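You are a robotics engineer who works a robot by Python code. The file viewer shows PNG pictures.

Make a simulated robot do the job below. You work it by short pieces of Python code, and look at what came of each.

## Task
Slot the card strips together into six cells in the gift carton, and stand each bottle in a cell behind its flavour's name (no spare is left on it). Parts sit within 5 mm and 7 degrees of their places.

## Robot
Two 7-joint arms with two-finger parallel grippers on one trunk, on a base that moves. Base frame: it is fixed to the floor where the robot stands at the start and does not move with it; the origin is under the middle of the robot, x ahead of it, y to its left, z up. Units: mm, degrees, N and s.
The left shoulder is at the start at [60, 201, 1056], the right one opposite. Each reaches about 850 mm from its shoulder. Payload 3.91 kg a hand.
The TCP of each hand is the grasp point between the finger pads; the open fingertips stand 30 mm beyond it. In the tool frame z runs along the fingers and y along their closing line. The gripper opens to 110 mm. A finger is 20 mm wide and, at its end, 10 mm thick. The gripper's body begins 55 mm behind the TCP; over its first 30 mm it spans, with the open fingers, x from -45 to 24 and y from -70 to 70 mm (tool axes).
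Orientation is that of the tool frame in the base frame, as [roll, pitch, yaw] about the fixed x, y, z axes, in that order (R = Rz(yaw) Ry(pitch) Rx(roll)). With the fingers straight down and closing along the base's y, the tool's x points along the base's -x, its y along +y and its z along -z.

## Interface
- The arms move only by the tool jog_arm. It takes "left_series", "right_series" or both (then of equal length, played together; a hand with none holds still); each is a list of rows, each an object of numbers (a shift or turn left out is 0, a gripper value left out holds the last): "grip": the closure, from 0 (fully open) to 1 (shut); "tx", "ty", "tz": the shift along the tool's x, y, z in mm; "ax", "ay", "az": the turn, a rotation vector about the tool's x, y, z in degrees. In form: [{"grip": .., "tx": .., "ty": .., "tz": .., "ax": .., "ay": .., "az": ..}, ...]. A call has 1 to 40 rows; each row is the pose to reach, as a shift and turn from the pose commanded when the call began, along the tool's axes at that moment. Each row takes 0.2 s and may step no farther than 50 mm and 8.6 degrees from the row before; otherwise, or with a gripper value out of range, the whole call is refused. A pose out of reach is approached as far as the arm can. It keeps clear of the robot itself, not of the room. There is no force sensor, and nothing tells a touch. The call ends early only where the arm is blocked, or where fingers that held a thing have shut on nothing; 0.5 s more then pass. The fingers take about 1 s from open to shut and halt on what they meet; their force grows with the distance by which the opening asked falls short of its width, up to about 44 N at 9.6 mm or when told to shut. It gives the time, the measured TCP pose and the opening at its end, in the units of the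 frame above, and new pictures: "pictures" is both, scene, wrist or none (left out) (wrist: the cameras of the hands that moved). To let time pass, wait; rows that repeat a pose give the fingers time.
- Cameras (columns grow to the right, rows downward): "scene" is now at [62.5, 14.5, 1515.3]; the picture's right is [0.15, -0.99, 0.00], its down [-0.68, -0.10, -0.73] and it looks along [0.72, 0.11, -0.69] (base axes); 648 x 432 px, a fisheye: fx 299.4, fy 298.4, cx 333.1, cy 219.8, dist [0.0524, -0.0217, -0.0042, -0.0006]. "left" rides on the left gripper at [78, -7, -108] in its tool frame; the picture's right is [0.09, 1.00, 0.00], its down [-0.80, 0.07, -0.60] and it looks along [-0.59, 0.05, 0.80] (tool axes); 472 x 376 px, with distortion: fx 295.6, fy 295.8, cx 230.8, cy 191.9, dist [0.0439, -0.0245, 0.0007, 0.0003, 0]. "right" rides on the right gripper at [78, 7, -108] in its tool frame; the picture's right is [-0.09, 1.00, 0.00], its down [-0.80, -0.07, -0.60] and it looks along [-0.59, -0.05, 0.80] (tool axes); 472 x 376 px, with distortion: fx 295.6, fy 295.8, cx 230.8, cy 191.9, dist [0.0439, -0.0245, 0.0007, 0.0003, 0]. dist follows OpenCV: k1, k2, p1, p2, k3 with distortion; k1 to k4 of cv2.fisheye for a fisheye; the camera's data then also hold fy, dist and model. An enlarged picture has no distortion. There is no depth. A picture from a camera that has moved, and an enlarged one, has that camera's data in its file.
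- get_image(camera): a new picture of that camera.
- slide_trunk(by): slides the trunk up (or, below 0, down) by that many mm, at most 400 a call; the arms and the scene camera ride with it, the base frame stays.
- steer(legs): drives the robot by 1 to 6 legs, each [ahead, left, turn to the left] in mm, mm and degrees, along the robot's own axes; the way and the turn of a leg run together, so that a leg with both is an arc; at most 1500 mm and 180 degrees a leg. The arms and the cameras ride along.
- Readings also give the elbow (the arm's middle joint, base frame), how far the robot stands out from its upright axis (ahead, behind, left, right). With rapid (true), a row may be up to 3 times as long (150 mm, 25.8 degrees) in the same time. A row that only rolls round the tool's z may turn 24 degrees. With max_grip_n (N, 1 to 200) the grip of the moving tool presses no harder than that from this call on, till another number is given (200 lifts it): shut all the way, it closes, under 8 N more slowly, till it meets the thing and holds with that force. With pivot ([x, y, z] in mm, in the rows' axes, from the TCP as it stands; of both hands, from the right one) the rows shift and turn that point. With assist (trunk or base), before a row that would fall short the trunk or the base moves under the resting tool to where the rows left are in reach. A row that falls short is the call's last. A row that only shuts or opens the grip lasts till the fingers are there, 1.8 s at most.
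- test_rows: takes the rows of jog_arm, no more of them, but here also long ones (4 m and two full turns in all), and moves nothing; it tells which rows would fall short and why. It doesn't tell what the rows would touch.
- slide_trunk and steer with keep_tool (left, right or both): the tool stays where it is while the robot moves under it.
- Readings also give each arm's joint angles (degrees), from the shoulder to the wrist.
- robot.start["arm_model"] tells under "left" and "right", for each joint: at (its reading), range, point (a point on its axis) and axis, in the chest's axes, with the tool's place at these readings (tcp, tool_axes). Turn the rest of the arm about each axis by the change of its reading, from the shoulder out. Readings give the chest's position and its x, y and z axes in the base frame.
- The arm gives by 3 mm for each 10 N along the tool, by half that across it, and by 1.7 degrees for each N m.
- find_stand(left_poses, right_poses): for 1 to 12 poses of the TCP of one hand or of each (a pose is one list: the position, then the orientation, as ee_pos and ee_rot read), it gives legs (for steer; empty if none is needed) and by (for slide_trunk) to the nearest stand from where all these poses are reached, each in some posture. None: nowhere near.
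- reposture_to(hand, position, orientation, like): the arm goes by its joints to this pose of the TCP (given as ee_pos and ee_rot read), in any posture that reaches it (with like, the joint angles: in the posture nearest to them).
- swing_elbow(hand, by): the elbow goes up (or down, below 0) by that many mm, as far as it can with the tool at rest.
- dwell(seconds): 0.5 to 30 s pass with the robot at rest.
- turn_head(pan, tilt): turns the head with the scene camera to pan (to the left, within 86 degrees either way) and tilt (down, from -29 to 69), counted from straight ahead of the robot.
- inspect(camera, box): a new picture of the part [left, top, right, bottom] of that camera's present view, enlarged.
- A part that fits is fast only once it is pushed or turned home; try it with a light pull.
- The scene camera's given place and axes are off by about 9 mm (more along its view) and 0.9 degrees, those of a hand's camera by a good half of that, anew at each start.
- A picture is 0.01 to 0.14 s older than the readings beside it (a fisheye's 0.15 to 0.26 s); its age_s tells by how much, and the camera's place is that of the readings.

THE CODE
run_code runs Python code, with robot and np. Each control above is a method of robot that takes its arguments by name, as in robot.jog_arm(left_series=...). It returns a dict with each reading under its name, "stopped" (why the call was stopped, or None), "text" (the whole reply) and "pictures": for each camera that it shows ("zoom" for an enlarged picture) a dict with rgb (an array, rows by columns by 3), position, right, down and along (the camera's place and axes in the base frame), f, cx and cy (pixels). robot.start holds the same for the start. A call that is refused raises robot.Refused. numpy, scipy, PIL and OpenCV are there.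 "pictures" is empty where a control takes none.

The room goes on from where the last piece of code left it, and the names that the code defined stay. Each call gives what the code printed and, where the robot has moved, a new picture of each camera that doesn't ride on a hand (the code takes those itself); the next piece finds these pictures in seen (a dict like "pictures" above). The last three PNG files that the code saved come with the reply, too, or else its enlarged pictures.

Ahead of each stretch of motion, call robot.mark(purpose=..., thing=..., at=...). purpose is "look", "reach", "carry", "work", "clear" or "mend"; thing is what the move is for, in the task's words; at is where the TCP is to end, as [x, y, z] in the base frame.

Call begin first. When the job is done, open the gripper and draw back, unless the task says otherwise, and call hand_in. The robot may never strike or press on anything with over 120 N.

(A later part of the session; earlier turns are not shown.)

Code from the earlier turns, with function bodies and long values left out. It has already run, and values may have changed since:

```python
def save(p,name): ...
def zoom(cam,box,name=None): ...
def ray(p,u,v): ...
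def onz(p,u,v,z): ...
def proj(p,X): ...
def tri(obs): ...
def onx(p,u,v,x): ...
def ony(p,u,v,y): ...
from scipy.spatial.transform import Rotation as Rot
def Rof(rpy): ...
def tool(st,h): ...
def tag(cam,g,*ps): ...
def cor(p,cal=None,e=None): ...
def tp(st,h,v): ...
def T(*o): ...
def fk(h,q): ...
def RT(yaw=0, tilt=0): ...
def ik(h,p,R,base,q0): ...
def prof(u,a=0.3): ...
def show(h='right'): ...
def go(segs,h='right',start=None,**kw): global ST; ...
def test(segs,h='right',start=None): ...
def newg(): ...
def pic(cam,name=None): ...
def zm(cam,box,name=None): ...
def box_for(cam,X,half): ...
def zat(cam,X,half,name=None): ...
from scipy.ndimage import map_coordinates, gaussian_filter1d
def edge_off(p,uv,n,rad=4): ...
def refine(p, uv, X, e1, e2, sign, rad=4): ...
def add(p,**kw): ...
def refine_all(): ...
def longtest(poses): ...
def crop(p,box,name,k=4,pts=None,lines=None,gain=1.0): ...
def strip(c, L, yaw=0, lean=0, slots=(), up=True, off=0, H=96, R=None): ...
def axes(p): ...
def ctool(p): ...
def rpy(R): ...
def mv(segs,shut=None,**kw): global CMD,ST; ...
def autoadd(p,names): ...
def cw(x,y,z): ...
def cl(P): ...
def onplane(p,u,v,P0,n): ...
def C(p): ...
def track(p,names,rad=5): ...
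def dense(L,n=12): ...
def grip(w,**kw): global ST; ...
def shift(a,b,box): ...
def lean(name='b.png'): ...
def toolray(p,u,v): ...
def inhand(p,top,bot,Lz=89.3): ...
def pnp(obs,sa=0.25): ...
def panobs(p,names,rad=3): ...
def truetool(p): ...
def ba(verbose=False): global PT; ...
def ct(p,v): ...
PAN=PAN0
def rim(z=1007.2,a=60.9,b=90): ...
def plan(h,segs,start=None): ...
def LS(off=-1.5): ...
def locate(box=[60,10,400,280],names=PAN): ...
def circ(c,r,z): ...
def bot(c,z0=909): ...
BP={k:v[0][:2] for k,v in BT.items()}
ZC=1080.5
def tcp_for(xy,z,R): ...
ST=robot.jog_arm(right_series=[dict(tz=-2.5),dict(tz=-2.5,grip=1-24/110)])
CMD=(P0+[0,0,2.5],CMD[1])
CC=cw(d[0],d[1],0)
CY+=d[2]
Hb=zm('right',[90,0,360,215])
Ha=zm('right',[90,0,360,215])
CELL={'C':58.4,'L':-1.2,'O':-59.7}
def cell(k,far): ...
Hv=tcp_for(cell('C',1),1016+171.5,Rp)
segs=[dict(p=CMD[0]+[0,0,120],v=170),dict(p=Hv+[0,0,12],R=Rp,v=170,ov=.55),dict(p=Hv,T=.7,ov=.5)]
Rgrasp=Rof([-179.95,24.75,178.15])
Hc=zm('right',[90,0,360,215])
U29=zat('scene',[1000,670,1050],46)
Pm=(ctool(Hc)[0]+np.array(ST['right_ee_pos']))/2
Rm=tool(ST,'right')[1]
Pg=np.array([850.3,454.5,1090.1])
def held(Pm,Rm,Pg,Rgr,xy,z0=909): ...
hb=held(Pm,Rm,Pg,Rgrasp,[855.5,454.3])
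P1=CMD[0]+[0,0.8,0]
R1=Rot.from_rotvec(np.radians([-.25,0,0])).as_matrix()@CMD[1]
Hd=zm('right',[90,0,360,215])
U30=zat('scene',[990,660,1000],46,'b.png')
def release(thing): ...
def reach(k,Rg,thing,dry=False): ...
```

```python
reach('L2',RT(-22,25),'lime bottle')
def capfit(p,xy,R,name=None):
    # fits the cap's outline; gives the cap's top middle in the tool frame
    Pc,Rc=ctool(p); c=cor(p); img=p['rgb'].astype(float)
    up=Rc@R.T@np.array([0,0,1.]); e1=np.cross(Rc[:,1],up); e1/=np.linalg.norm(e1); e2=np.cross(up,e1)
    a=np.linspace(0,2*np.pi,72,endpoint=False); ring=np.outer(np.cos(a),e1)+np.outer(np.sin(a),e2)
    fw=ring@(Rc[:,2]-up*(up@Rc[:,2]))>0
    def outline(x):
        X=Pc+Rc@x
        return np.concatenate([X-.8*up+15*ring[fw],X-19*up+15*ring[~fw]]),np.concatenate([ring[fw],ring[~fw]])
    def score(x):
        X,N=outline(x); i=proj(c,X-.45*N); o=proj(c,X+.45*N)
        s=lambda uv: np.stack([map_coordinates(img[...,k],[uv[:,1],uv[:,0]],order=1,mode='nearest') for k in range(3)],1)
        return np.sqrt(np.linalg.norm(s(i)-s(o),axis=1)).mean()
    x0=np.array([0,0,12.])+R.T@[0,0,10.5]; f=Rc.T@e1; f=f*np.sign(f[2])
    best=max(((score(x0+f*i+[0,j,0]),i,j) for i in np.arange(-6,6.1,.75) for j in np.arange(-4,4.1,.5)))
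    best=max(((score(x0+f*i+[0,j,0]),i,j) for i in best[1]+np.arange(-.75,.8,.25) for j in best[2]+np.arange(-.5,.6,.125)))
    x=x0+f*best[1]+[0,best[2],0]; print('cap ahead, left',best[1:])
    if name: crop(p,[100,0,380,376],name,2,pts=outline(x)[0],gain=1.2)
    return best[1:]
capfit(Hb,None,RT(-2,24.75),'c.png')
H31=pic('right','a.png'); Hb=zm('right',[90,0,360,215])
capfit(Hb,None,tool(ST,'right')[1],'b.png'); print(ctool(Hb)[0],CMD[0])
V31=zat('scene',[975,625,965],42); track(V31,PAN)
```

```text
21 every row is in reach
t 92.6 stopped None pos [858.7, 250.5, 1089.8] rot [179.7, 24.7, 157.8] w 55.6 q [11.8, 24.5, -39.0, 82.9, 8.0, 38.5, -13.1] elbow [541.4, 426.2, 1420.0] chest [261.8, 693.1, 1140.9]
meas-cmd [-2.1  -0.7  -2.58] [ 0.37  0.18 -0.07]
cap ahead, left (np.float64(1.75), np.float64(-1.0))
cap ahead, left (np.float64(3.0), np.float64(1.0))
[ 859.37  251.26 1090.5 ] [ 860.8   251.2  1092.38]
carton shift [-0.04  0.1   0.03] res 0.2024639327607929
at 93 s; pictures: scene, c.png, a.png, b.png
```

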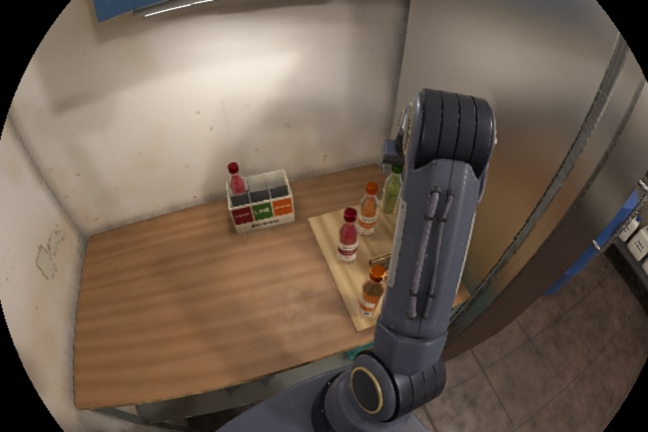

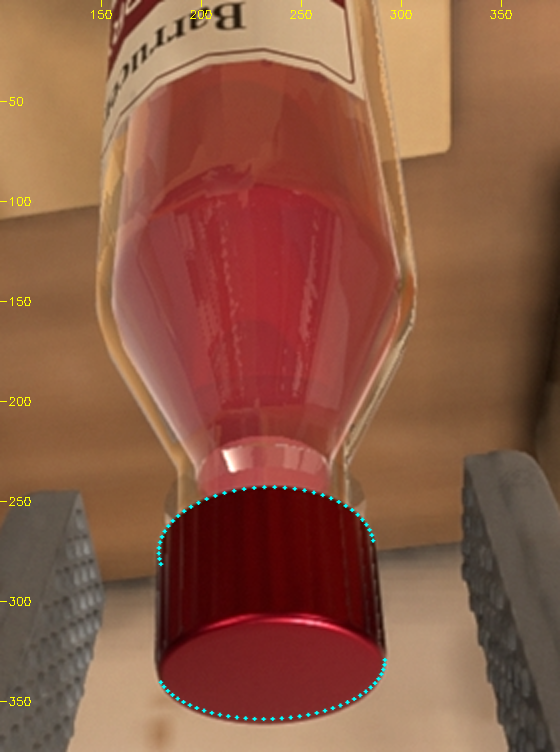

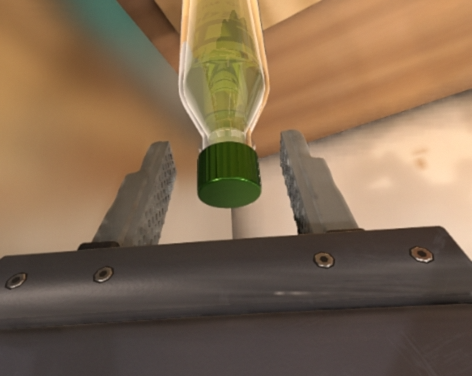

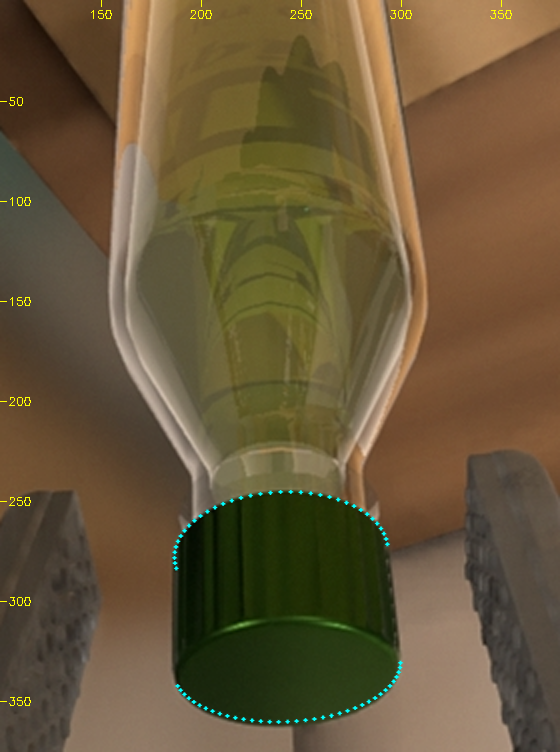

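```python
def take(ahead):
    global Ha,Pg,Rgrasp,AX,AH
    P1=(ctool(Hb)[0]+np.array(ST['right_ee_pos']))/2
    grip(0); Ha=zm('right',[90,0,360,215])
    Pg=(ctool(Ha)[0]+np.array(ST['right_ee_pos']))/2; Pg[2]=(Pg[2]+P1[2])/2; Rgrasp=tool(ST,'right')[1]
    f=Rgrasp[:,2]*[1,1,0]; f/=np.linalg.norm(f); AH=ahead
    AX=(Pg+12*Rgrasp[:,2]+f*ahead)[:2]; print('grasp',Pg,'axis',AX)
    assert 21<ST['right_width']<30
def carry(k,far,Rp,thing,via=None,dry=False):
    global TG
    TG=cell(k,far); f=Rp[:,2]*[1,1,0]; f/=np.linalg.norm(f)
    Hv=tcp_for(TG,1016+171.5,Rp)-f*AH+[.6,0,0]
    segs=[dict(p=CMD[0]+[0,0,120],v=170)]
    if via is None: segs+=[dict(p=Hv+[0,0,12],R=Rp,v=190,ov=.55)]
    else: segs+=[dict(p=Hv+[via[0],via[1],12],R=Rp,v=190,ov=.55),dict(p=Hv+[0,0,12],v=110,ov=.7)]
    segs+=[dict(p=Hv,T=.7,ov=.5)]
    ps=test(segs,start=CMD)
    if dry: print([(p.round().tolist()) for p,R in ps]); return
    robot.mark(purpose='carry',thing=thing,at=list(Hv-[0,0,114])); mv(segs); hover()
def hover():
    global Hc,hb,Uh
    pic('right','a.png'); Hc=zm('right',[90,0,360,215])
    Uh=zat('scene',[TG[0]-15,TG[1],1050],48)
    Pm=(ctool(Hc)[0]+np.array(ST['right_ee_pos']))/2; Rm=tool(ST,'right')[1]
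    print(cl(ctool(Hc)[0]),cl(ST['right_ee_pos']))
    try: print('cap',shift(Ha,Hc,[200,235,275,370]),'body',shift(Ha,Hc,[175,5,280,200]))
    except Exception as e: print('no match')
    hb=held(Pm,Rm,Pg,Rgrasp,AX); print('foot',cl(hb[3][:-1].mean(0)),'cap',cl(hb[0][:-1].mean(0)),'target',cl([*TG,0]))
    crop(Uh,[100,80,540,600],'b.png',2,lines=hb+[rim()],gain=1.5)
    crop(Hc,[0,0,472,376],'c.png',2,lines=hb+[rim()])
take(1.4)
carry('L',1,RT(2,25),'lime bottle')
```

```text
t 93.6 stopped None pos [860.8, 251.6, 1090.5] rot [179.8, 25.1, 157.9] w 24.5 q [11.5, 24.3, -39.1, 83.4, 7.8, 37.8, -12.9] elbow [542.4, 425.3, 1421.1] chest [261.9, 693.1, 1140.9]
grasp [ 860.34  251.46 1090.65] axis [866.38 249.06]
19 every row is in reach
t 97.7 stopped None pos [1013.7, 621.5, 1199.0] rot [179.8, 25.0, -178.0] w 24.5 q [-14.2, 49.4, -31.0, 39.7, 0.1, 68.0, 7.7] elbow [620.2, 566.0, 1370.7] chest [262.8, 693.5, 1140.0]
meas-cmd [ 1.58 -0.47  0.62] [0.18 0.01 0.08]
[  25.19   -1.73 1198.78] [  25.63   -2.02 1199.  ]
cap (array([-2.38, -0.92], dtype=float32), 0.8264108533944041) body (array([ 0.47, -0.1 ], dtype=float32), 0.6687486314312541)
foot [  31.58   -1.42 1020.23] cap [  31.88   -1.4  1197.23] target [29.9 -1.2  0. ]
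at 98 s; pictures: scene, a.png, b.png, c.png
```

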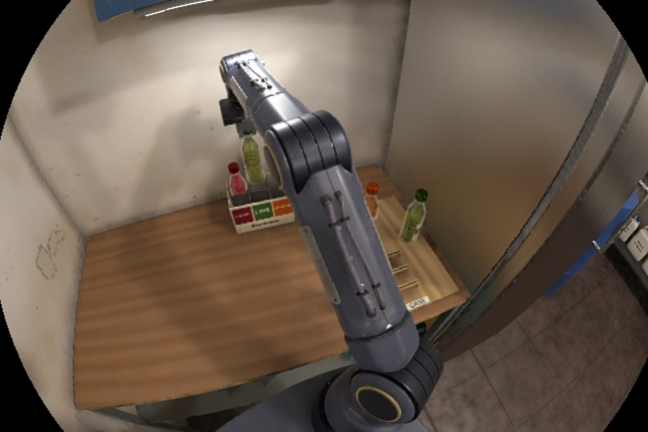

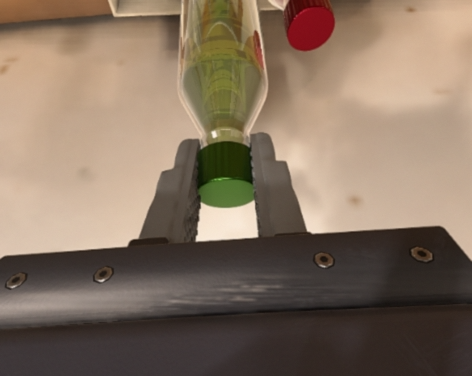

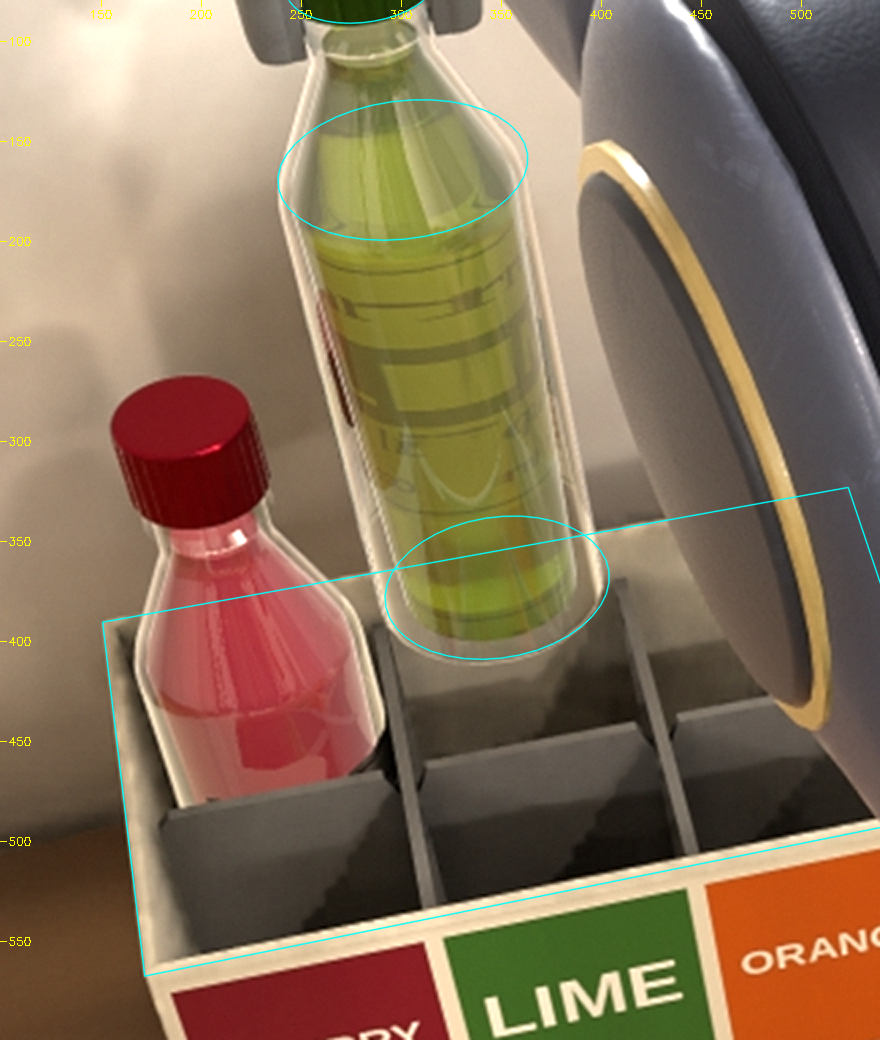

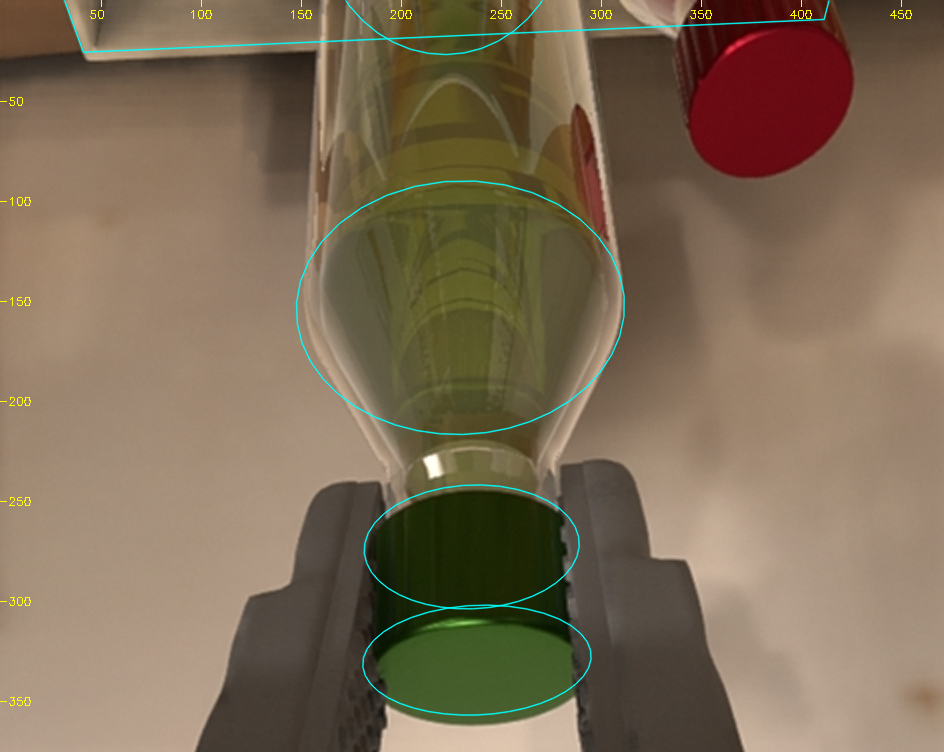

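```python
def lower(dx,dy,rv=(0,0,0)):
    P1=CMD[0]+[dx,dy,0]; R1=Rot.from_rotvec(np.radians(rv)).as_matrix()@CMD[1]; zend=Pg[2]-5.7-0.2
    mv([dict(p=P1-[0,0,4],R=R1,T=.5),dict(p=P1-[0,0,28],v=45,ov=.4),dict(p=[P1[0],P1[1],zend+6.5],v=100,ov=.55),dict(p=[P1[0],P1[1],zend],T=.7,ov=.45)])
    p=pic('right','a.png'); z=(ctool(p)[0][2]+ST['right_ee_pos'][2])/2; print('above home',z-(Pg[2]-5.7))
    zat('scene',[TG[0]-20,TG[1],1000],46,'b.png')
    return abs(z-(Pg[2]-5.7))<2 and not ST['stopped']
ok=lower(-.5,-.2)
if ok: release('lime bottle'); pic('right','c.png')
```

```text
t 101.0 stopped None pos [1011.6, 622.0, 1083.9] rot [179.5, 25.1, -178.0] w 24.5 q [-13.9, 52.2, -32.1, 56.0, 2.5, 49.1, 7.1] elbow [623.2, 574.8, 1357.4] chest [262.8, 693.8, 1140.5]
meas-cmd [-0.02  0.23 -0.85] [ 0.46 -0.08  0.21]
above home -0.6051143896265785
t 101.8 stopped None pos [1010.4, 621.7, 1083.0] rot [179.9, 24.7, -177.8] w 43.3 q [-14.0, 52.5, -32.3, 55.6, 2.2, 49.5, 7.3] elbow [627.1, 576.6, 1357.3] chest [262.7, 693.7, 1140.5]
cap moved (array([4.32, 1.97], dtype=float32), 0.9931562783135949)
at 102 s; pictures: scene, a.png, b.png, c.png
```

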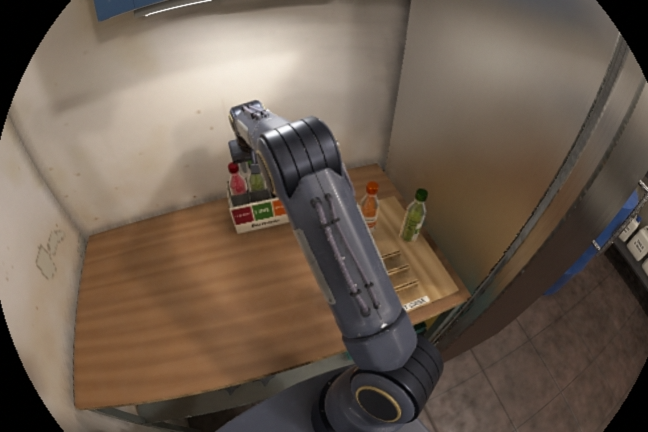

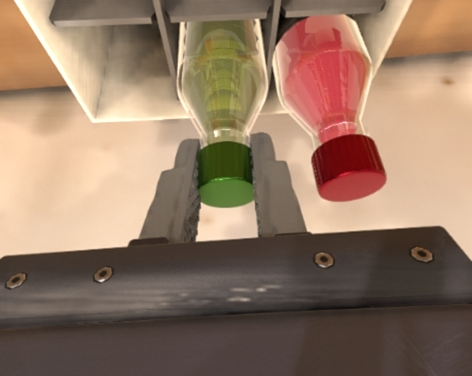

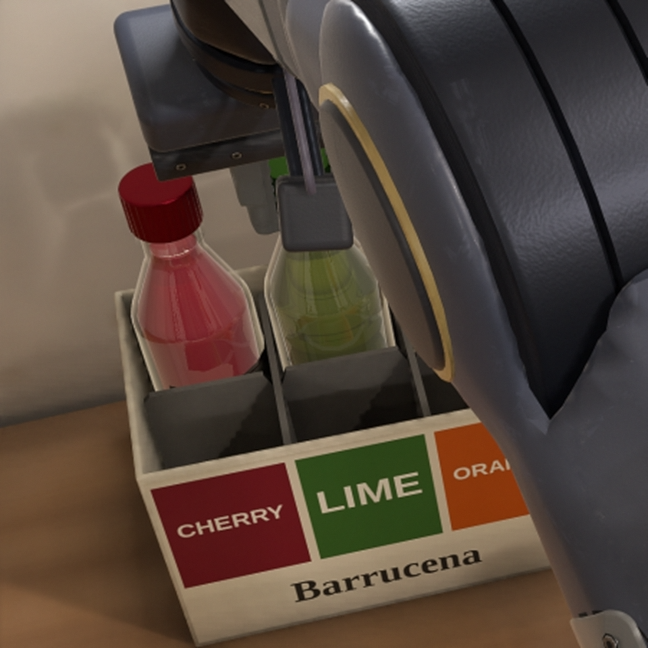

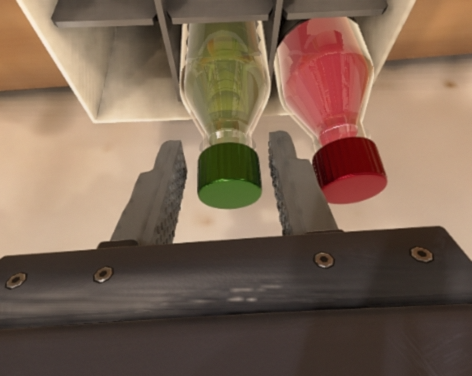

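```python
def fetch(k,Rg,thing):
    global Hb,CC,CY
    reach(k,Rg,thing); assert not ST['stopped']
    Hb=zm('right',[90,0,360,215]); ah,lf=capfit(Hb,None,tool(ST,'right')[1],'d.png')
    V=zat('scene',[975,625,965],42); d=track(V,PAN); assert np.abs(d).max()<3
    CC=cw(d[0]*.6,d[1]*.6,0); CY+=d[2]*.6
    assert abs(lf)<2.3 and abs(ah)<5
    # part of the apparent offset is the hand standing low
    dz=(ctool(Hb)[0][2]+ST['right_ee_pos'][2])/2+12*Rg[2,2]-ZC
    tilt=np.degrees(np.arccos(-Rg[2,2])); k_=np.tan(np.radians(33+tilt))
    take(ah+k_*(0.5*dz+0.5*(-1.1))+0.3)
fetch('O2',RT(-15,25),'orange bottle')
carry('O',1,RT(0,25),'orange bottle')
```

```text
18 every row is in reach
t 105.9 stopped None pos [806.7, 351.2, 1090.5] rot [-180.0, 24.8, 164.8] w 56.5 q [-12.7, 14.0, -49.7, 104.1, -6.1, 30.5, -1.5] elbow [473.6, 442.4, 1454.8] chest [261.5, 692.2, 1139.9]
meas-cmd [ 0.85 -2.65 -1.88] [ 0.05  0.19 -0.2 ]
cap ahead, left (np.float64(1.75), np.float64(2.375))
carton shift [0.02 0.04 0.02] res 0.22422466641978644
Traceback (most recent call last):
  File "code64", line 13, in <module>
    fetch('O2',RT(-15,25),'orange bottle')
    ~~~~~^^^^^^^^^^^^^^^^^^^^^^^^^^^^^^^^^
  File "code64", line 8, in fetch
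    assert abs(lf)<2.3 and abs(ah)<5
           ^^^^^^^^^^^^^^^^^^^^^^^^^
AssertionError
at 106 s; pictures: scene, d.png
```

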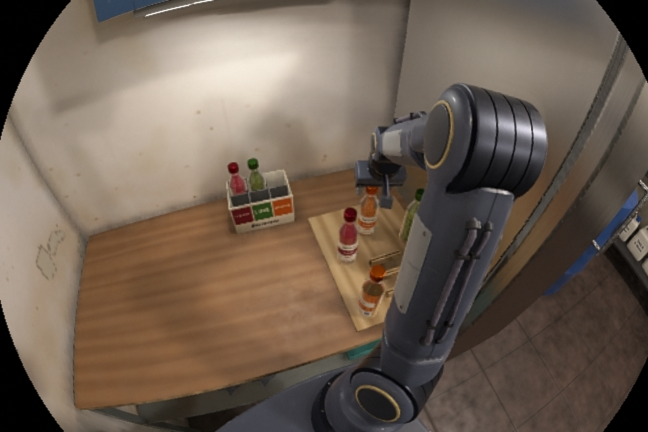

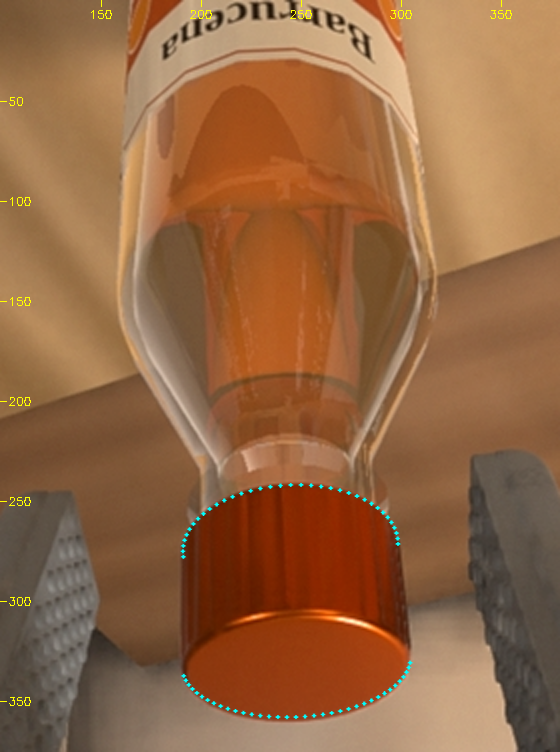

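```python
def take(ahead,left=0):
    global Ha,Pg,Rgrasp,AX,AH
    P1=(ctool(Hb)[0]+np.array(ST['right_ee_pos']))/2
    if abs(left)>1.3: mv([dict(p=CMD[0]+CMD[1][:,1]*left*.85,w=38,T=.4)],shut=1)
    else: grip(0)
    Ha=zm('right',[90,0,360,215])
    Pg=(ctool(Ha)[0]+np.array(ST['right_ee_pos']))/2; Pg[2]=(Pg[2]+P1[2])/2; Rgrasp=tool(ST,'right')[1]
    f=Rgrasp[:,2]*[1,1,0]; f/=np.linalg.norm(f); AH=ahead
    AX=(Pg+12*Rgrasp[:,2]+f*ahead)[:2]; print('grasp',Pg,'axis',AX,'ahead',AH)
    assert 21<ST['right_width']<30
take(0.3,2.4)
carry('O',1,RT(0,25),'orange bottle')
```

```text
t 107.1 stopped None pos [806.4, 354.6, 1090.3] rot [-180.0, 24.7, 165.0] w 24.9 q [-13.4, 14.1, -49.9, 104.3, -6.6, 30.3, -0.6] elbow [475.8, 445.2, 1455.5] chest [261.5, 692.1, 1139.9]
meas-cmd [ 0.02 -1.22 -2.08] [ 0.08  0.29 -0.  ]
grasp [ 806.38  354.8  1090.79] axis [811.52 353.42] ahead 0.3
16 every row is in reach
t 110.8 stopped None pos [1011.3, 563.6, 1196.1] rot [179.9, 24.7, -179.9] w 24.8 q [-11.3, 45.9, -34.0, 43.6, 3.0, 66.2, 3.3] elbow [612.6, 545.4, 1378.7] chest [261.2, 693.1, 1140.3]
meas-cmd [-0.16 -0.15 -2.28] [0.09 0.3  0.14]
[  25.8   -60.02 1197.18] [  24.97  -60.   1196.1 ]
cap (array([-0.54, -0.25], dtype=float32), 0.8988074132116451) body (array([ 0.24, -0.32], dtype=float32), 0.8781093970104143)
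foot [  30.69  -59.55 1017.85] cap [  30.7   -59.83 1194.85] target [ 29.9 -59.7   0. ]
at 111 s; pictures: scene, a.png, b.png, c.png
```

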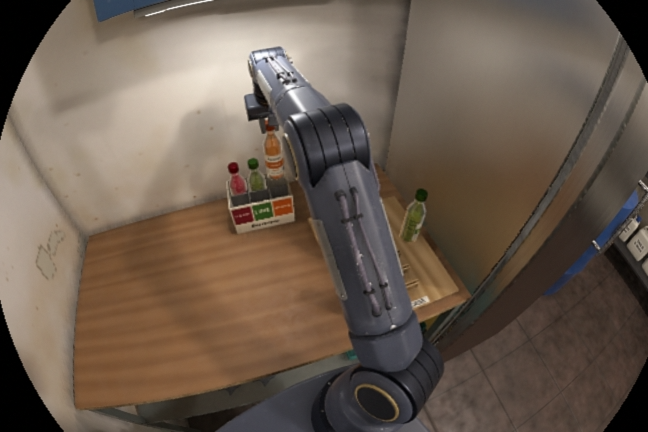

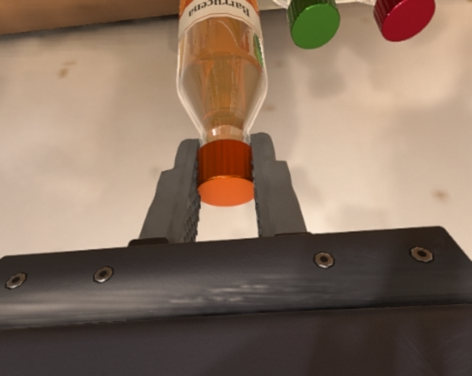

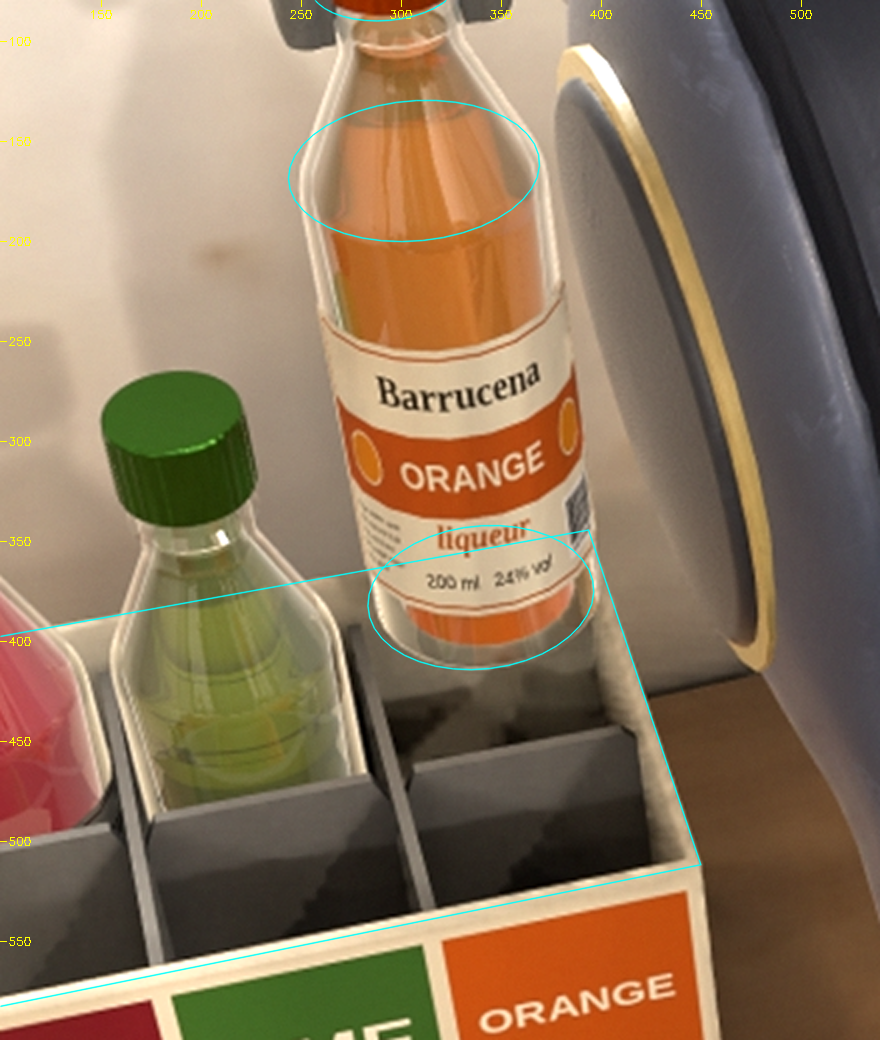

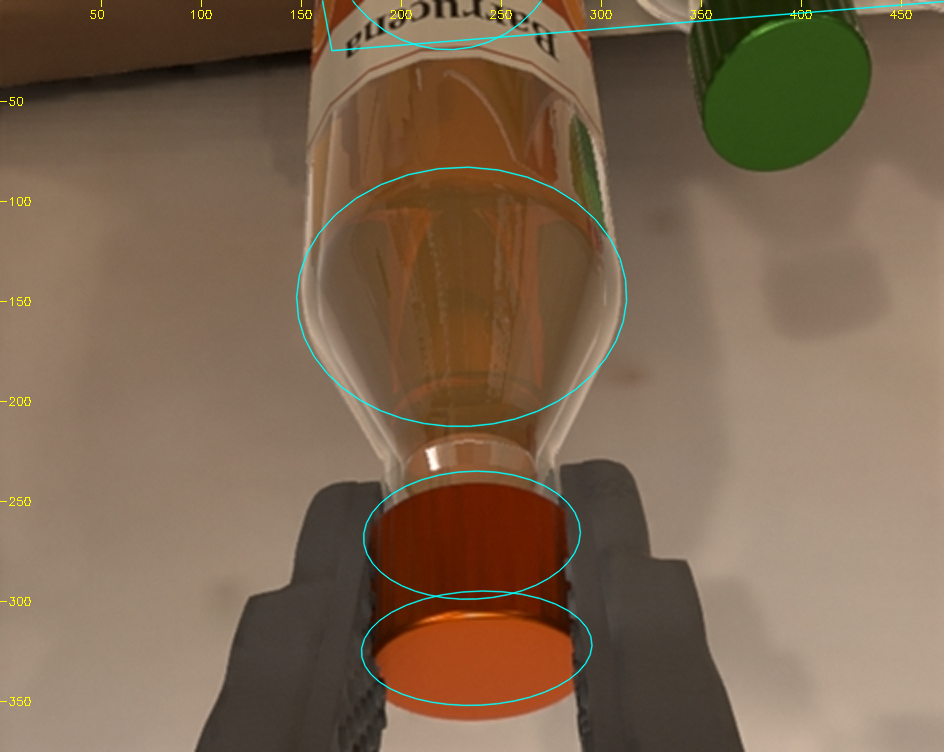

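```python
def release(thing):
    robot.mark(purpose='clear',thing=thing,at=list(CMD[0]+[-20,0,60]))
    h0=zm('right',[90,0,360,215]); grip(42); h1=zm('right',[90,0,360,215])
    try: print('cap moved',shift(h0,h1,[200,235,275,370]))
    except Exception as e: print(e)
def reach(k,Rg,thing,dry=False):
    G=tcp_for(BP[k],ZC,Rg)+[0,.7,1]
    segs=[dict(p=CMD[0]+[-20,-1,62],v=130),dict(p=G+[-6,0,55],R=Rg,w=56,ov=.45),dict(p=G,v=90,ov=.4)]
    ps=test(segs,start=CMD)
    if dry: print([(p.round().tolist()) for p,R in ps]); return
    robot.mark(purpose='reach',thing=thing,at=list(G)); mv(segs)
def fetch(k,Rg,thing):
    global Hb,CC,CY
    reach(k,Rg,thing); assert not ST['stopped']
    Hb=zm('right',[90,0,360,215]); ah,lf=capfit(Hb,None,tool(ST,'right')[1],'d.png')
    V=zat('scene',[975,625,965],42); d=track(V,PAN); assert np.abs(d).max()<3
    CC=cw(d[0]*.6,d[1]*.6,0); CY+=d[2]*.6
    assert abs(lf)<3.8 and abs(ah)<5
    Pm=(ctool(Hb)[0]+np.array(ST['right_ee_pos']))/2; c=Pm+12*Rg[:,2]; dz=c[2]-ZC
    f=Rg[:,2]*[1,1,0]; f/=np.linalg.norm(f)
    tilt=np.degrees(np.arccos(-Rg[2,2])); a1=ah+np.tan(np.radians(33+tilt))*dz; a2=(BP[k]-c[:2])@f[:2]; print('ahead by camera, by map',a1,a2)
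    take((a1+a2)/2,lf)
ok=lower(-.7,.4)
if ok:
    release('orange bottle')
    fetch('C1',RT(-5,15),'cherry bottle')
    carry('C',0,RT(4,15),'cherry bottle')
```

```text
t 113.2 stopped None pos [1011.2, 564.1, 1083.8] rot [179.9, 24.8, -179.9] w 24.8 q [-10.5, 49.6, -34.4, 58.4, 5.5, 47.9, 2.0] elbow [626.5, 553.3, 1361.8] chest [261.1, 693.1, 1140.7]
meas-cmd [ 0.44 -0.05 -1.09] [0.09 0.2  0.14]
above home -0.5111372673006827
t 114.0 stopped None pos [1010.9, 563.5, 1082.7] rot [180.0, 24.8, -179.8] w 41.8 q [-10.5, 49.6, -34.4, 58.7, 5.5, 47.7, 2.0] elbow [627.0, 554.7, 1364.8] chest [260.9, 693.2, 1140.7]
cap moved (array([0.37, 5.9 ], dtype=float32), 0.9846344021373247)
17 every row is in reach
t 117.7 stopped None pos [739.2, 440.5, 1091.7] rot [179.9, 14.8, 175.1] w 54.6 q [-31.6, 5.8, -52.9, 114.0, -20.1, 41.7, 10.5] elbow [427.4, 427.1, 1463.7] chest [261.6, 691.2, 1140.3]
meas-cmd [-0.88  0.03 -1.39] [0.11 0.19 0.13]
cap ahead, left (np.float64(1.0), np.float64(-0.25))
carton shift [-0.02 -0.11 -0.02] res 0.21951469938676382
ahead by camera, by map 1.188225389803427 0.6585589703003593
t 119.1 stopped None pos [738.8, 440.9, 1091.8] rot [179.9, 14.9, 175.0] w 24.5 q [-31.7, 5.6, -52.9, 114.1, -20.3, 41.6, 10.8] elbow [426.6, 427.4, 1462.7] chest [261.5, 691.2, 1140.4]
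grasp [ 738.6   441.28 1092.05] axis [742.6  440.96] ahead 0.9233921800518932
17 every row is in reach
t 123.1 stopped None pos [955.7, 685.3, 1198.4] rot [-180.0, 14.9, -176.0] w 24.5 q [-22.3, 50.8, -35.0, 40.3, 3.6, 79.2, 11.0] elbow [601.3, 601.2, 1373.5] chest [262.3, 693.0, 1141.5]
meas-cmd [-1.61  2.06 -0.69] [-0.01  0.1   0.  ]
[ -33.35   59.11 1198.86] [ -34.28   60.03 1198.4 ]
cap (array([ 0.64, -0.77], dtype=float32), 0.884994195343484) body (array([ 0.28, -0.31], dtype=float32), 0.9481155932683258)
foot [ -29.8    59.69 1018.58] cap [ -29.83   59.99 1195.58] target [-29.2  58.4   0. ]
at 123 s; pictures: scene, a.png, b.png, c.png
```

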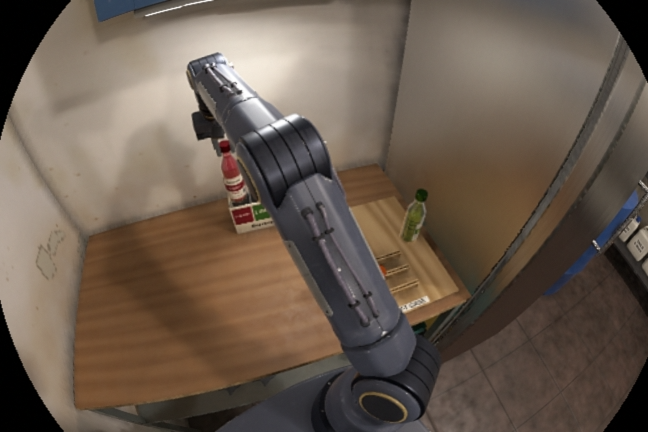

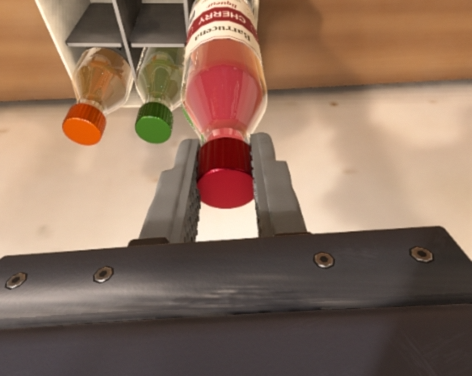

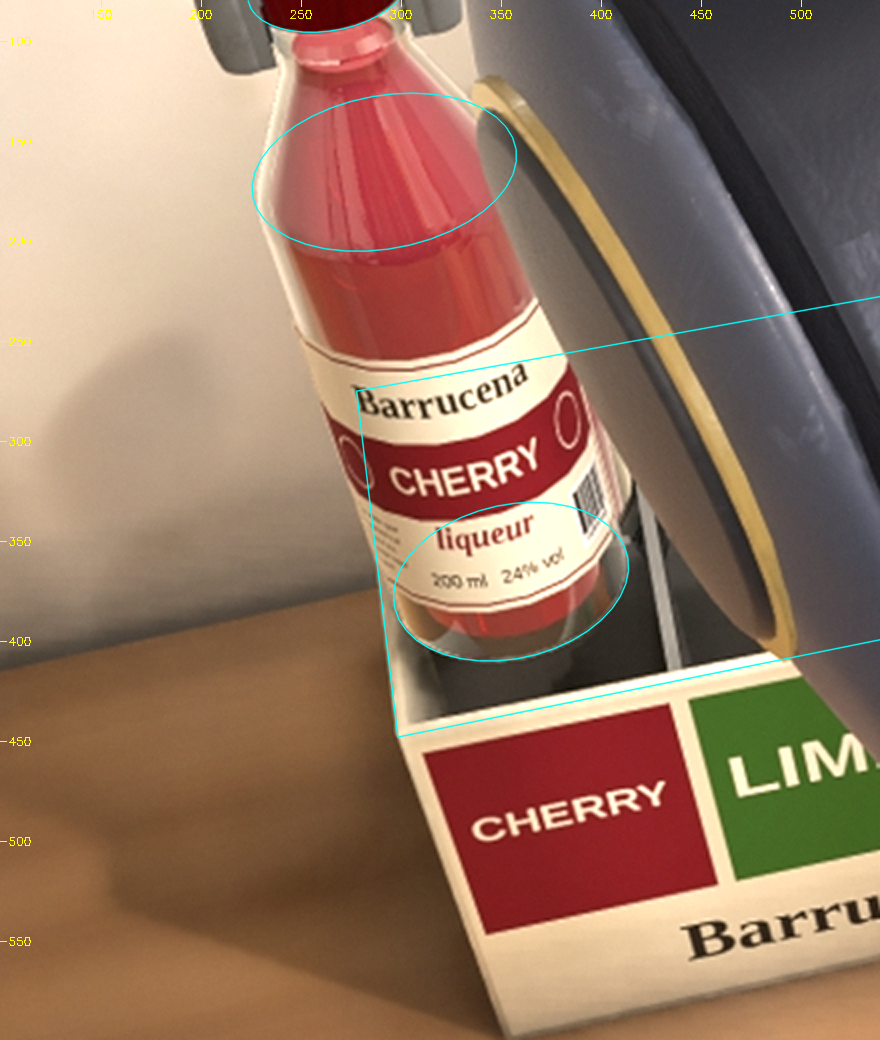

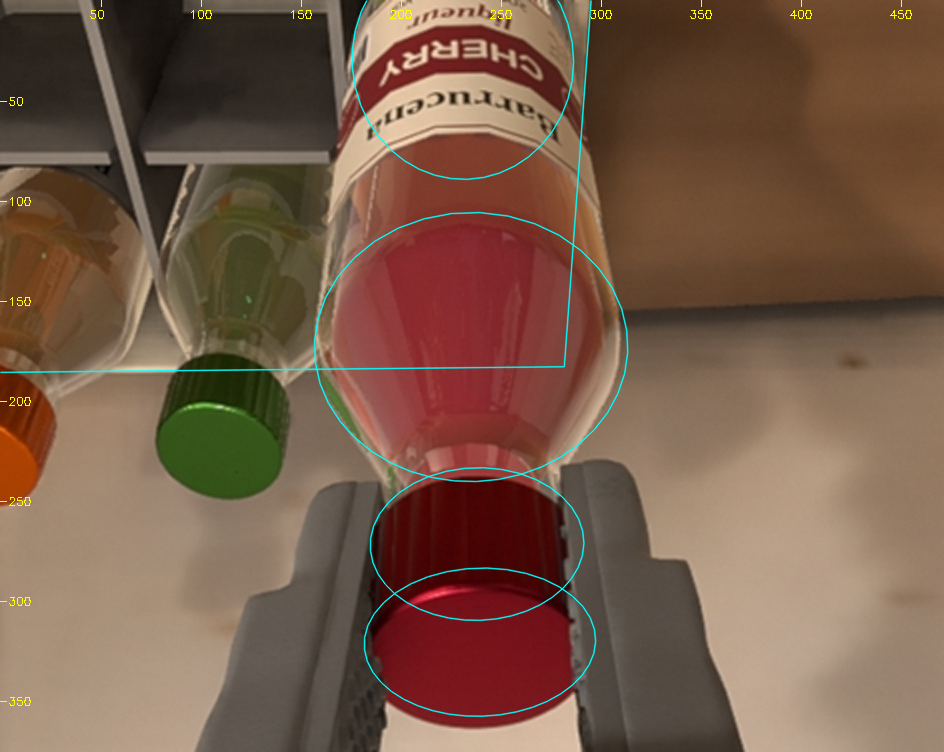

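```python
CELL['L']=-0.8
ok=lower(.3,-.8)
if ok:
    release('cherry bottle')
    fetch('L1',RT(-25,15),'lime bottle')
    carry('L',0,RT(0,15),'lime bottle')
```

```text
t 125.7 stopped None pos [956.7, 682.1, 1086.1] rot [179.9, 14.8, -176.1] w 24.5 q [-22.0, 53.6, -35.2, 56.7, 5.3, 60.5, 10.1] elbow [606.1, 607.1, 1365.7] chest [262.2, 693.1, 1141.4]
meas-cmd [-0.91 -0.34 -0.05] [ 0.08  0.21 -0.07]
above home -0.4402381076479287
t 126.6 stopped None pos [957.3, 682.6, 1085.4] rot [179.9, 14.8, -175.9] w 41.6 q [-21.9, 53.8, -35.2, 56.4, 5.3, 60.7, 10.1] elbow [609.3, 610.7, 1363.3] chest [262.1, 693.0, 1141.4]
cap moved (array([-1.68, -1.26], dtype=float32), 0.9879874794861412)
21 every row is in reach
t 131.9 stopped None pos [746.5, 245.9, 1090.4] rot [-180.0, 15.2, 155.2] w 56.8 q [-0.2, 14.2, -55.7, 96.5, 4.3, 44.4, -15.2] elbow [482.9, 426.1, 1448.7] chest [261.9, 692.8, 1140.9]
meas-cmd [ 0.75  0.48 -2.69] [-0.08 -0.18  0.2 ]
cap ahead, left (np.float64(3.0), np.float64(-0.875))
carton shift [0.   0.13 0.01] res 0.26328138293695247
ahead by camera, by map 1.2127688396983725 -0.1528387231633454
t 132.6 stopped None pos [746.0, 245.9, 1090.8] rot [179.9, 14.9, 155.2] w 24.6 q [-0.1, 14.2, -55.7, 96.4, 4.4, 44.7, -15.3] elbow [482.9, 426.1, 1448.7] chest [261.9, 692.8, 1140.9]
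grasp [ 746.61  245.2  1090.59] axis [749.9 243.7] ahead 0.5299650582675135
20 every row is in reach
t 137.6 stopped None pos [955.3, 624.8, 1196.0] rot [179.8, 14.8, -180.0] w 24.8 q [-20.3, 45.8, -37.4, 46.9, 3.9, 76.3, 9.0] elbow [591.9, 575.0, 1390.5] chest [263.7, 693.4, 1141.1]
meas-cmd [-0.6   0.38 -3.09] [0.19 0.2  0.05]
[ -32.89   -0.71 1198.16] [ -32.84   -0.53 1196.  ]
cap (array([ 0.58, -1.27], dtype=float32), 0.5723667858873084) body (array([-0.02,  0.29], dtype=float32), 0.86984300823394)
foot [ -29.57   -0.19 1018.48] cap [ -29.25   -0.48 1195.48] target [-29.2  -0.8   0. ]
at 138 s; pictures: scene, a.png, b.png, c.png
```

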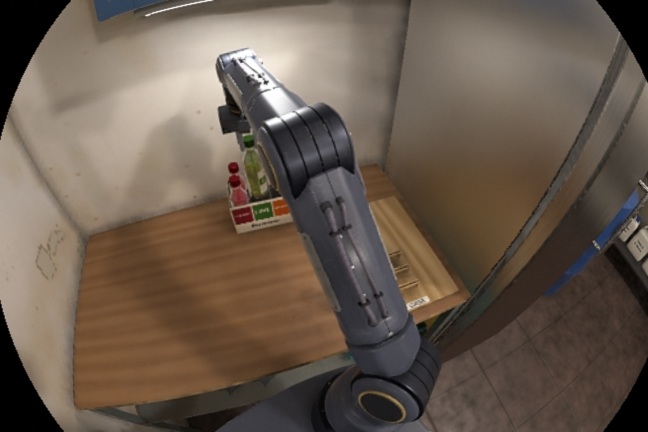

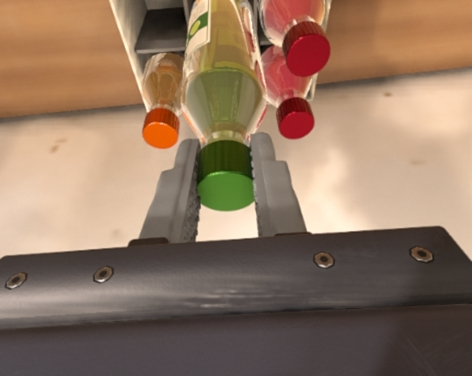

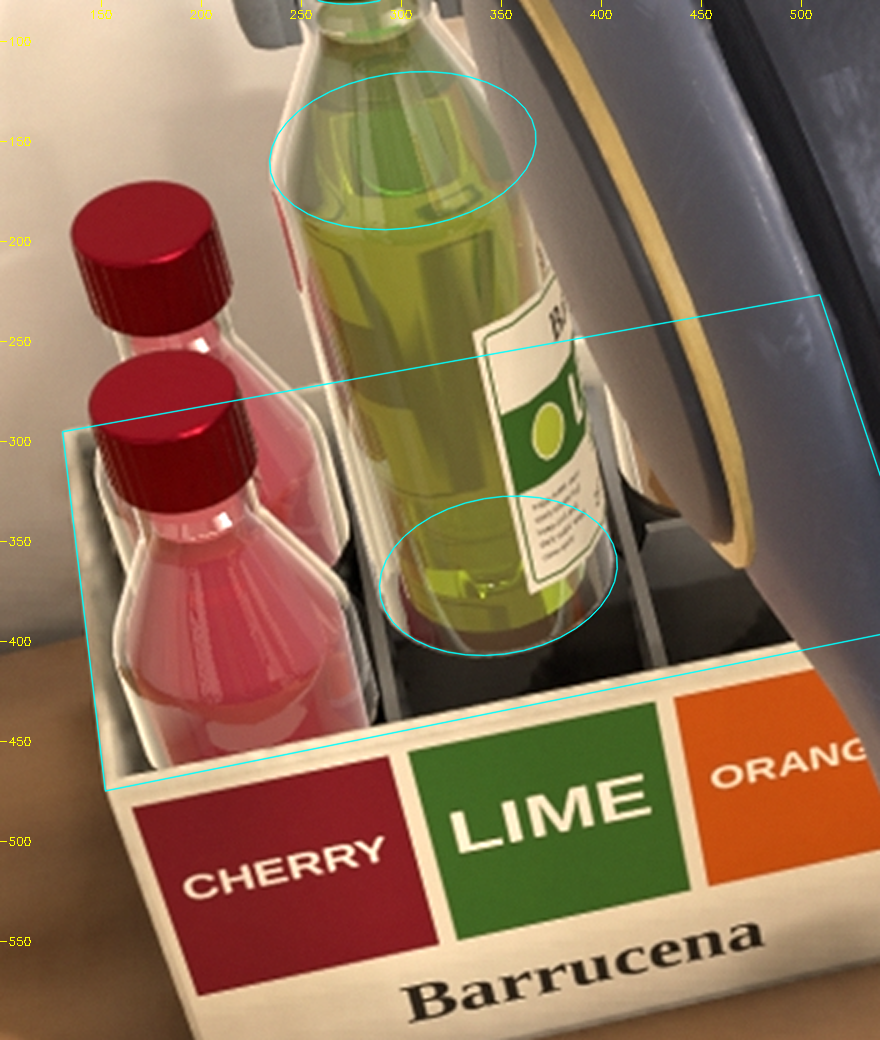

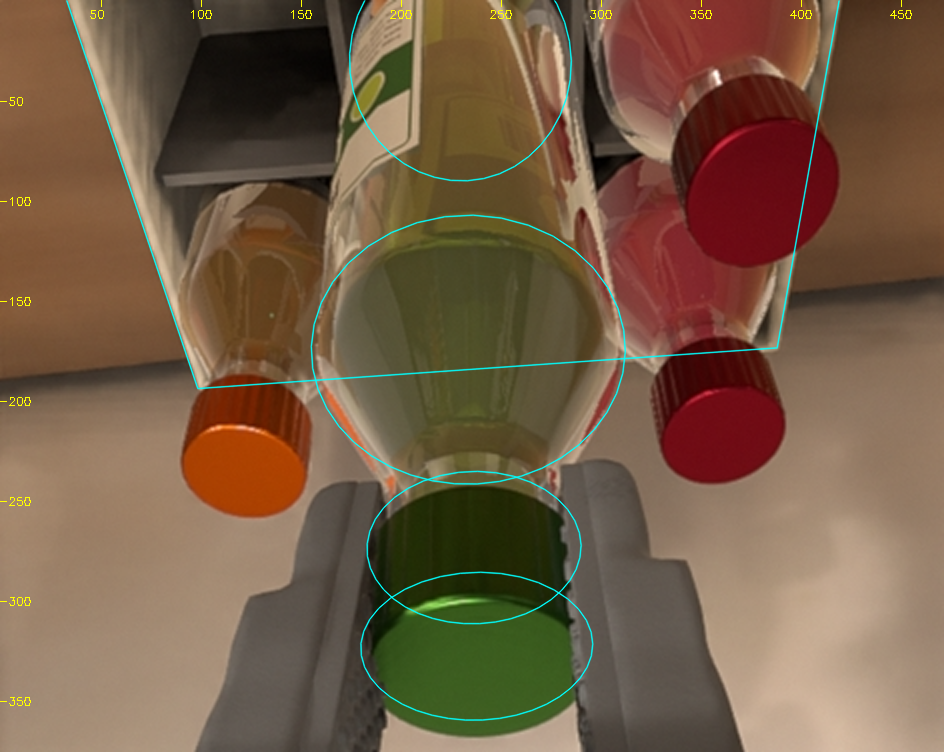

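```python
ok=lower(0,-.5)
if ok:
    release('lime bottle')
    reach('O1',RT(5,8),'orange bottle',dry=True)
    print(ik('right',tcp_for(BP['O1'],ZC,RT(5,8)),RT(5,8),[261,693,1141,15.7],np.array([-31.6,5.8,-52.9,114,-20,41,10])))
    longtest([(CMD[0]+[-20,0,62],CMD[1]),(tcp_for(BP['O1'],ZC+55,RT(5,8)),RT(5,8)),(tcp_for(BP['O1'],ZC,RT(5,8)),RT(5,8)),(tcp_for(BP['O1'],ZC+120,RT(5,8)),RT(5,8)),(tcp_for(cell('O',0),1200,RT(0,8)),RT(0,8))])
```

```text
t 140.2 stopped None pos [954.6, 622.4, 1085.1] rot [-179.8, 14.8, -179.9] w 24.8 q [-19.5, 49.7, -37.6, 61.9, 6.0, 58.1, 7.9] elbow [601.7, 586.0, 1375.8] chest [261.0, 693.7, 1142.1]
meas-cmd [-1.3  -1.52  0.41] [-0.19  0.2   0.05]
above home -0.05510113330024069
t 141.0 stopped None pos [954.7, 624.0, 1082.1] rot [179.7, 14.8, -180.0] w 41.6 q [-19.4, 49.6, -37.4, 62.3, 6.2, 57.5, 7.8] elbow [601.7, 586.0, 1375.8] chest [261.2, 693.9, 1142.0]
cap moved (array([-7.93,  3.9 ], dtype=float32), 0.9766600307850937)
20 every row is in reach
[[955.0, 624.0, 1087.0], [950.0, 624.0, 1101.0], [943.0, 623.0, 1124.0], [934.0, 621.0, 1142.0], [913.0, 612.0, 1147.0], [879.0, 595.0, 1147.0], [841.0, 577.0, 1147.0], [803.0, 559.0, 1147.0], [766.0, 541.0, 1147.0], [728.0, 522.0, 1148.0], [690.0, 504.0, 1148.0], [653.0, 486.0, 1148.0], [615.0, 468.0, 1148.0], [586.0, 454.0, 1148.0], [574.0, 448.0, 1145.0], [574.0, 447.0, 1134.0], [575.0, 447.0, 1118.0], [577.0, 447.0, 1103.0], [578.0, 447.0, 1095.0], [578.0, 447.0, 1093.0]]
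(array([-69.79, -51.81, -48.09, 135.88, -57.65,  92.74,  48.14]), np.float64(0.0006382015052881956), array([ 366.82,  195.05, 1251.66]))
every row is in reach
at 141 s; pictures: scene, a.png, b.png
```

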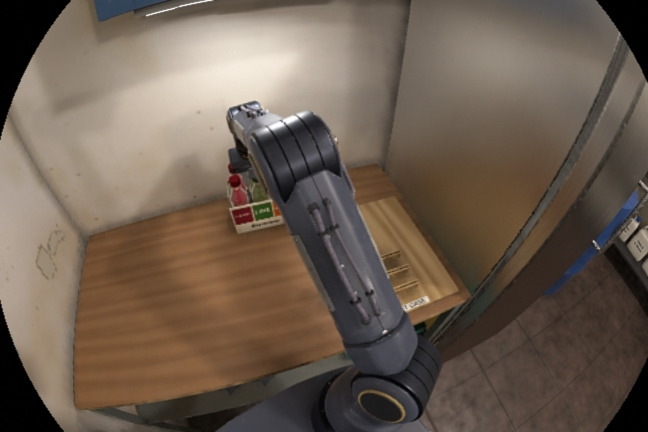

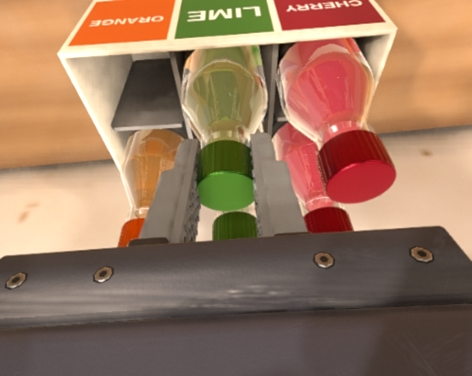

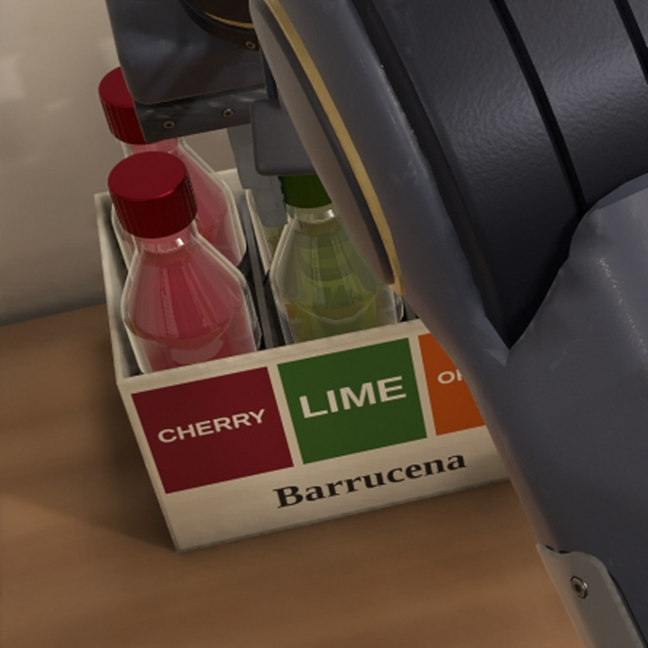

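```python
fetch('O1',RT(5,8),'orange bottle')
carry('O',0,RT(0,8),'orange bottle')
```

```text
20 every row is in reach
t 146.0 stopped None pos [576.9, 447.2, 1092.0] rot [179.7, 8.0, -175.0] w 54.8 q [-43.2, -33.9, -41.7, 135.9, -46.7, 70.9, 31.1] elbow [298.9, 268.5, 1359.8] chest [260.2, 692.7, 1141.0]
meas-cmd [-1.22  0.02 -1.38] [0.3  0.03 0.04]
cap ahead, left (np.float64(0.0), np.float64(-0.25))
carton shift [0.03 0.12 0.  ] res 0.26175295614490324
ahead by camera, by map 0.44036090876027484 1.3721484808405262
t 147.2 stopped None pos [577.0, 446.9, 1092.2] rot [179.7, 8.0, -175.0] w 24.6 q [-43.1, -33.8, -41.7, 135.9, -46.7, 70.9, 31.1] elbow [299.2, 269.4, 1360.1] chest [260.1, 692.6, 1141.0]
grasp [ 576.75  447.11 1092.98] axis [579.3  447.43] ahead 0.9062546948004006
19 every row is in reach
t 151.9 stopped None pos [954.3, 565.3, 1197.0] rot [179.6, 7.9, -179.8] w 24.6 q [-12.8, 47.4, -40.2, 39.5, 9.2, 86.9, 1.3] elbow [613.1, 553.7, 1373.7] chest [263.6, 693.2, 1140.6]
meas-cmd [-0.89 -0.31 -2.38] [0.4  0.1  0.26]
[ -33.    -61.11 1197.87] [ -32.06  -60.1  1197.  ]
cap (array([ 0.3 , -1.18], dtype=float32), 0.7284830040963729) body (array([1.03, 0.24], dtype=float32), 0.44005039716365957)
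foot [ -30.29  -60.12 1016.45] cap [ -29.97  -60.42 1193.45] target [-29.2 -59.7   0. ]
at 152 s; pictures: scene, a.png, b.png, c.png
```

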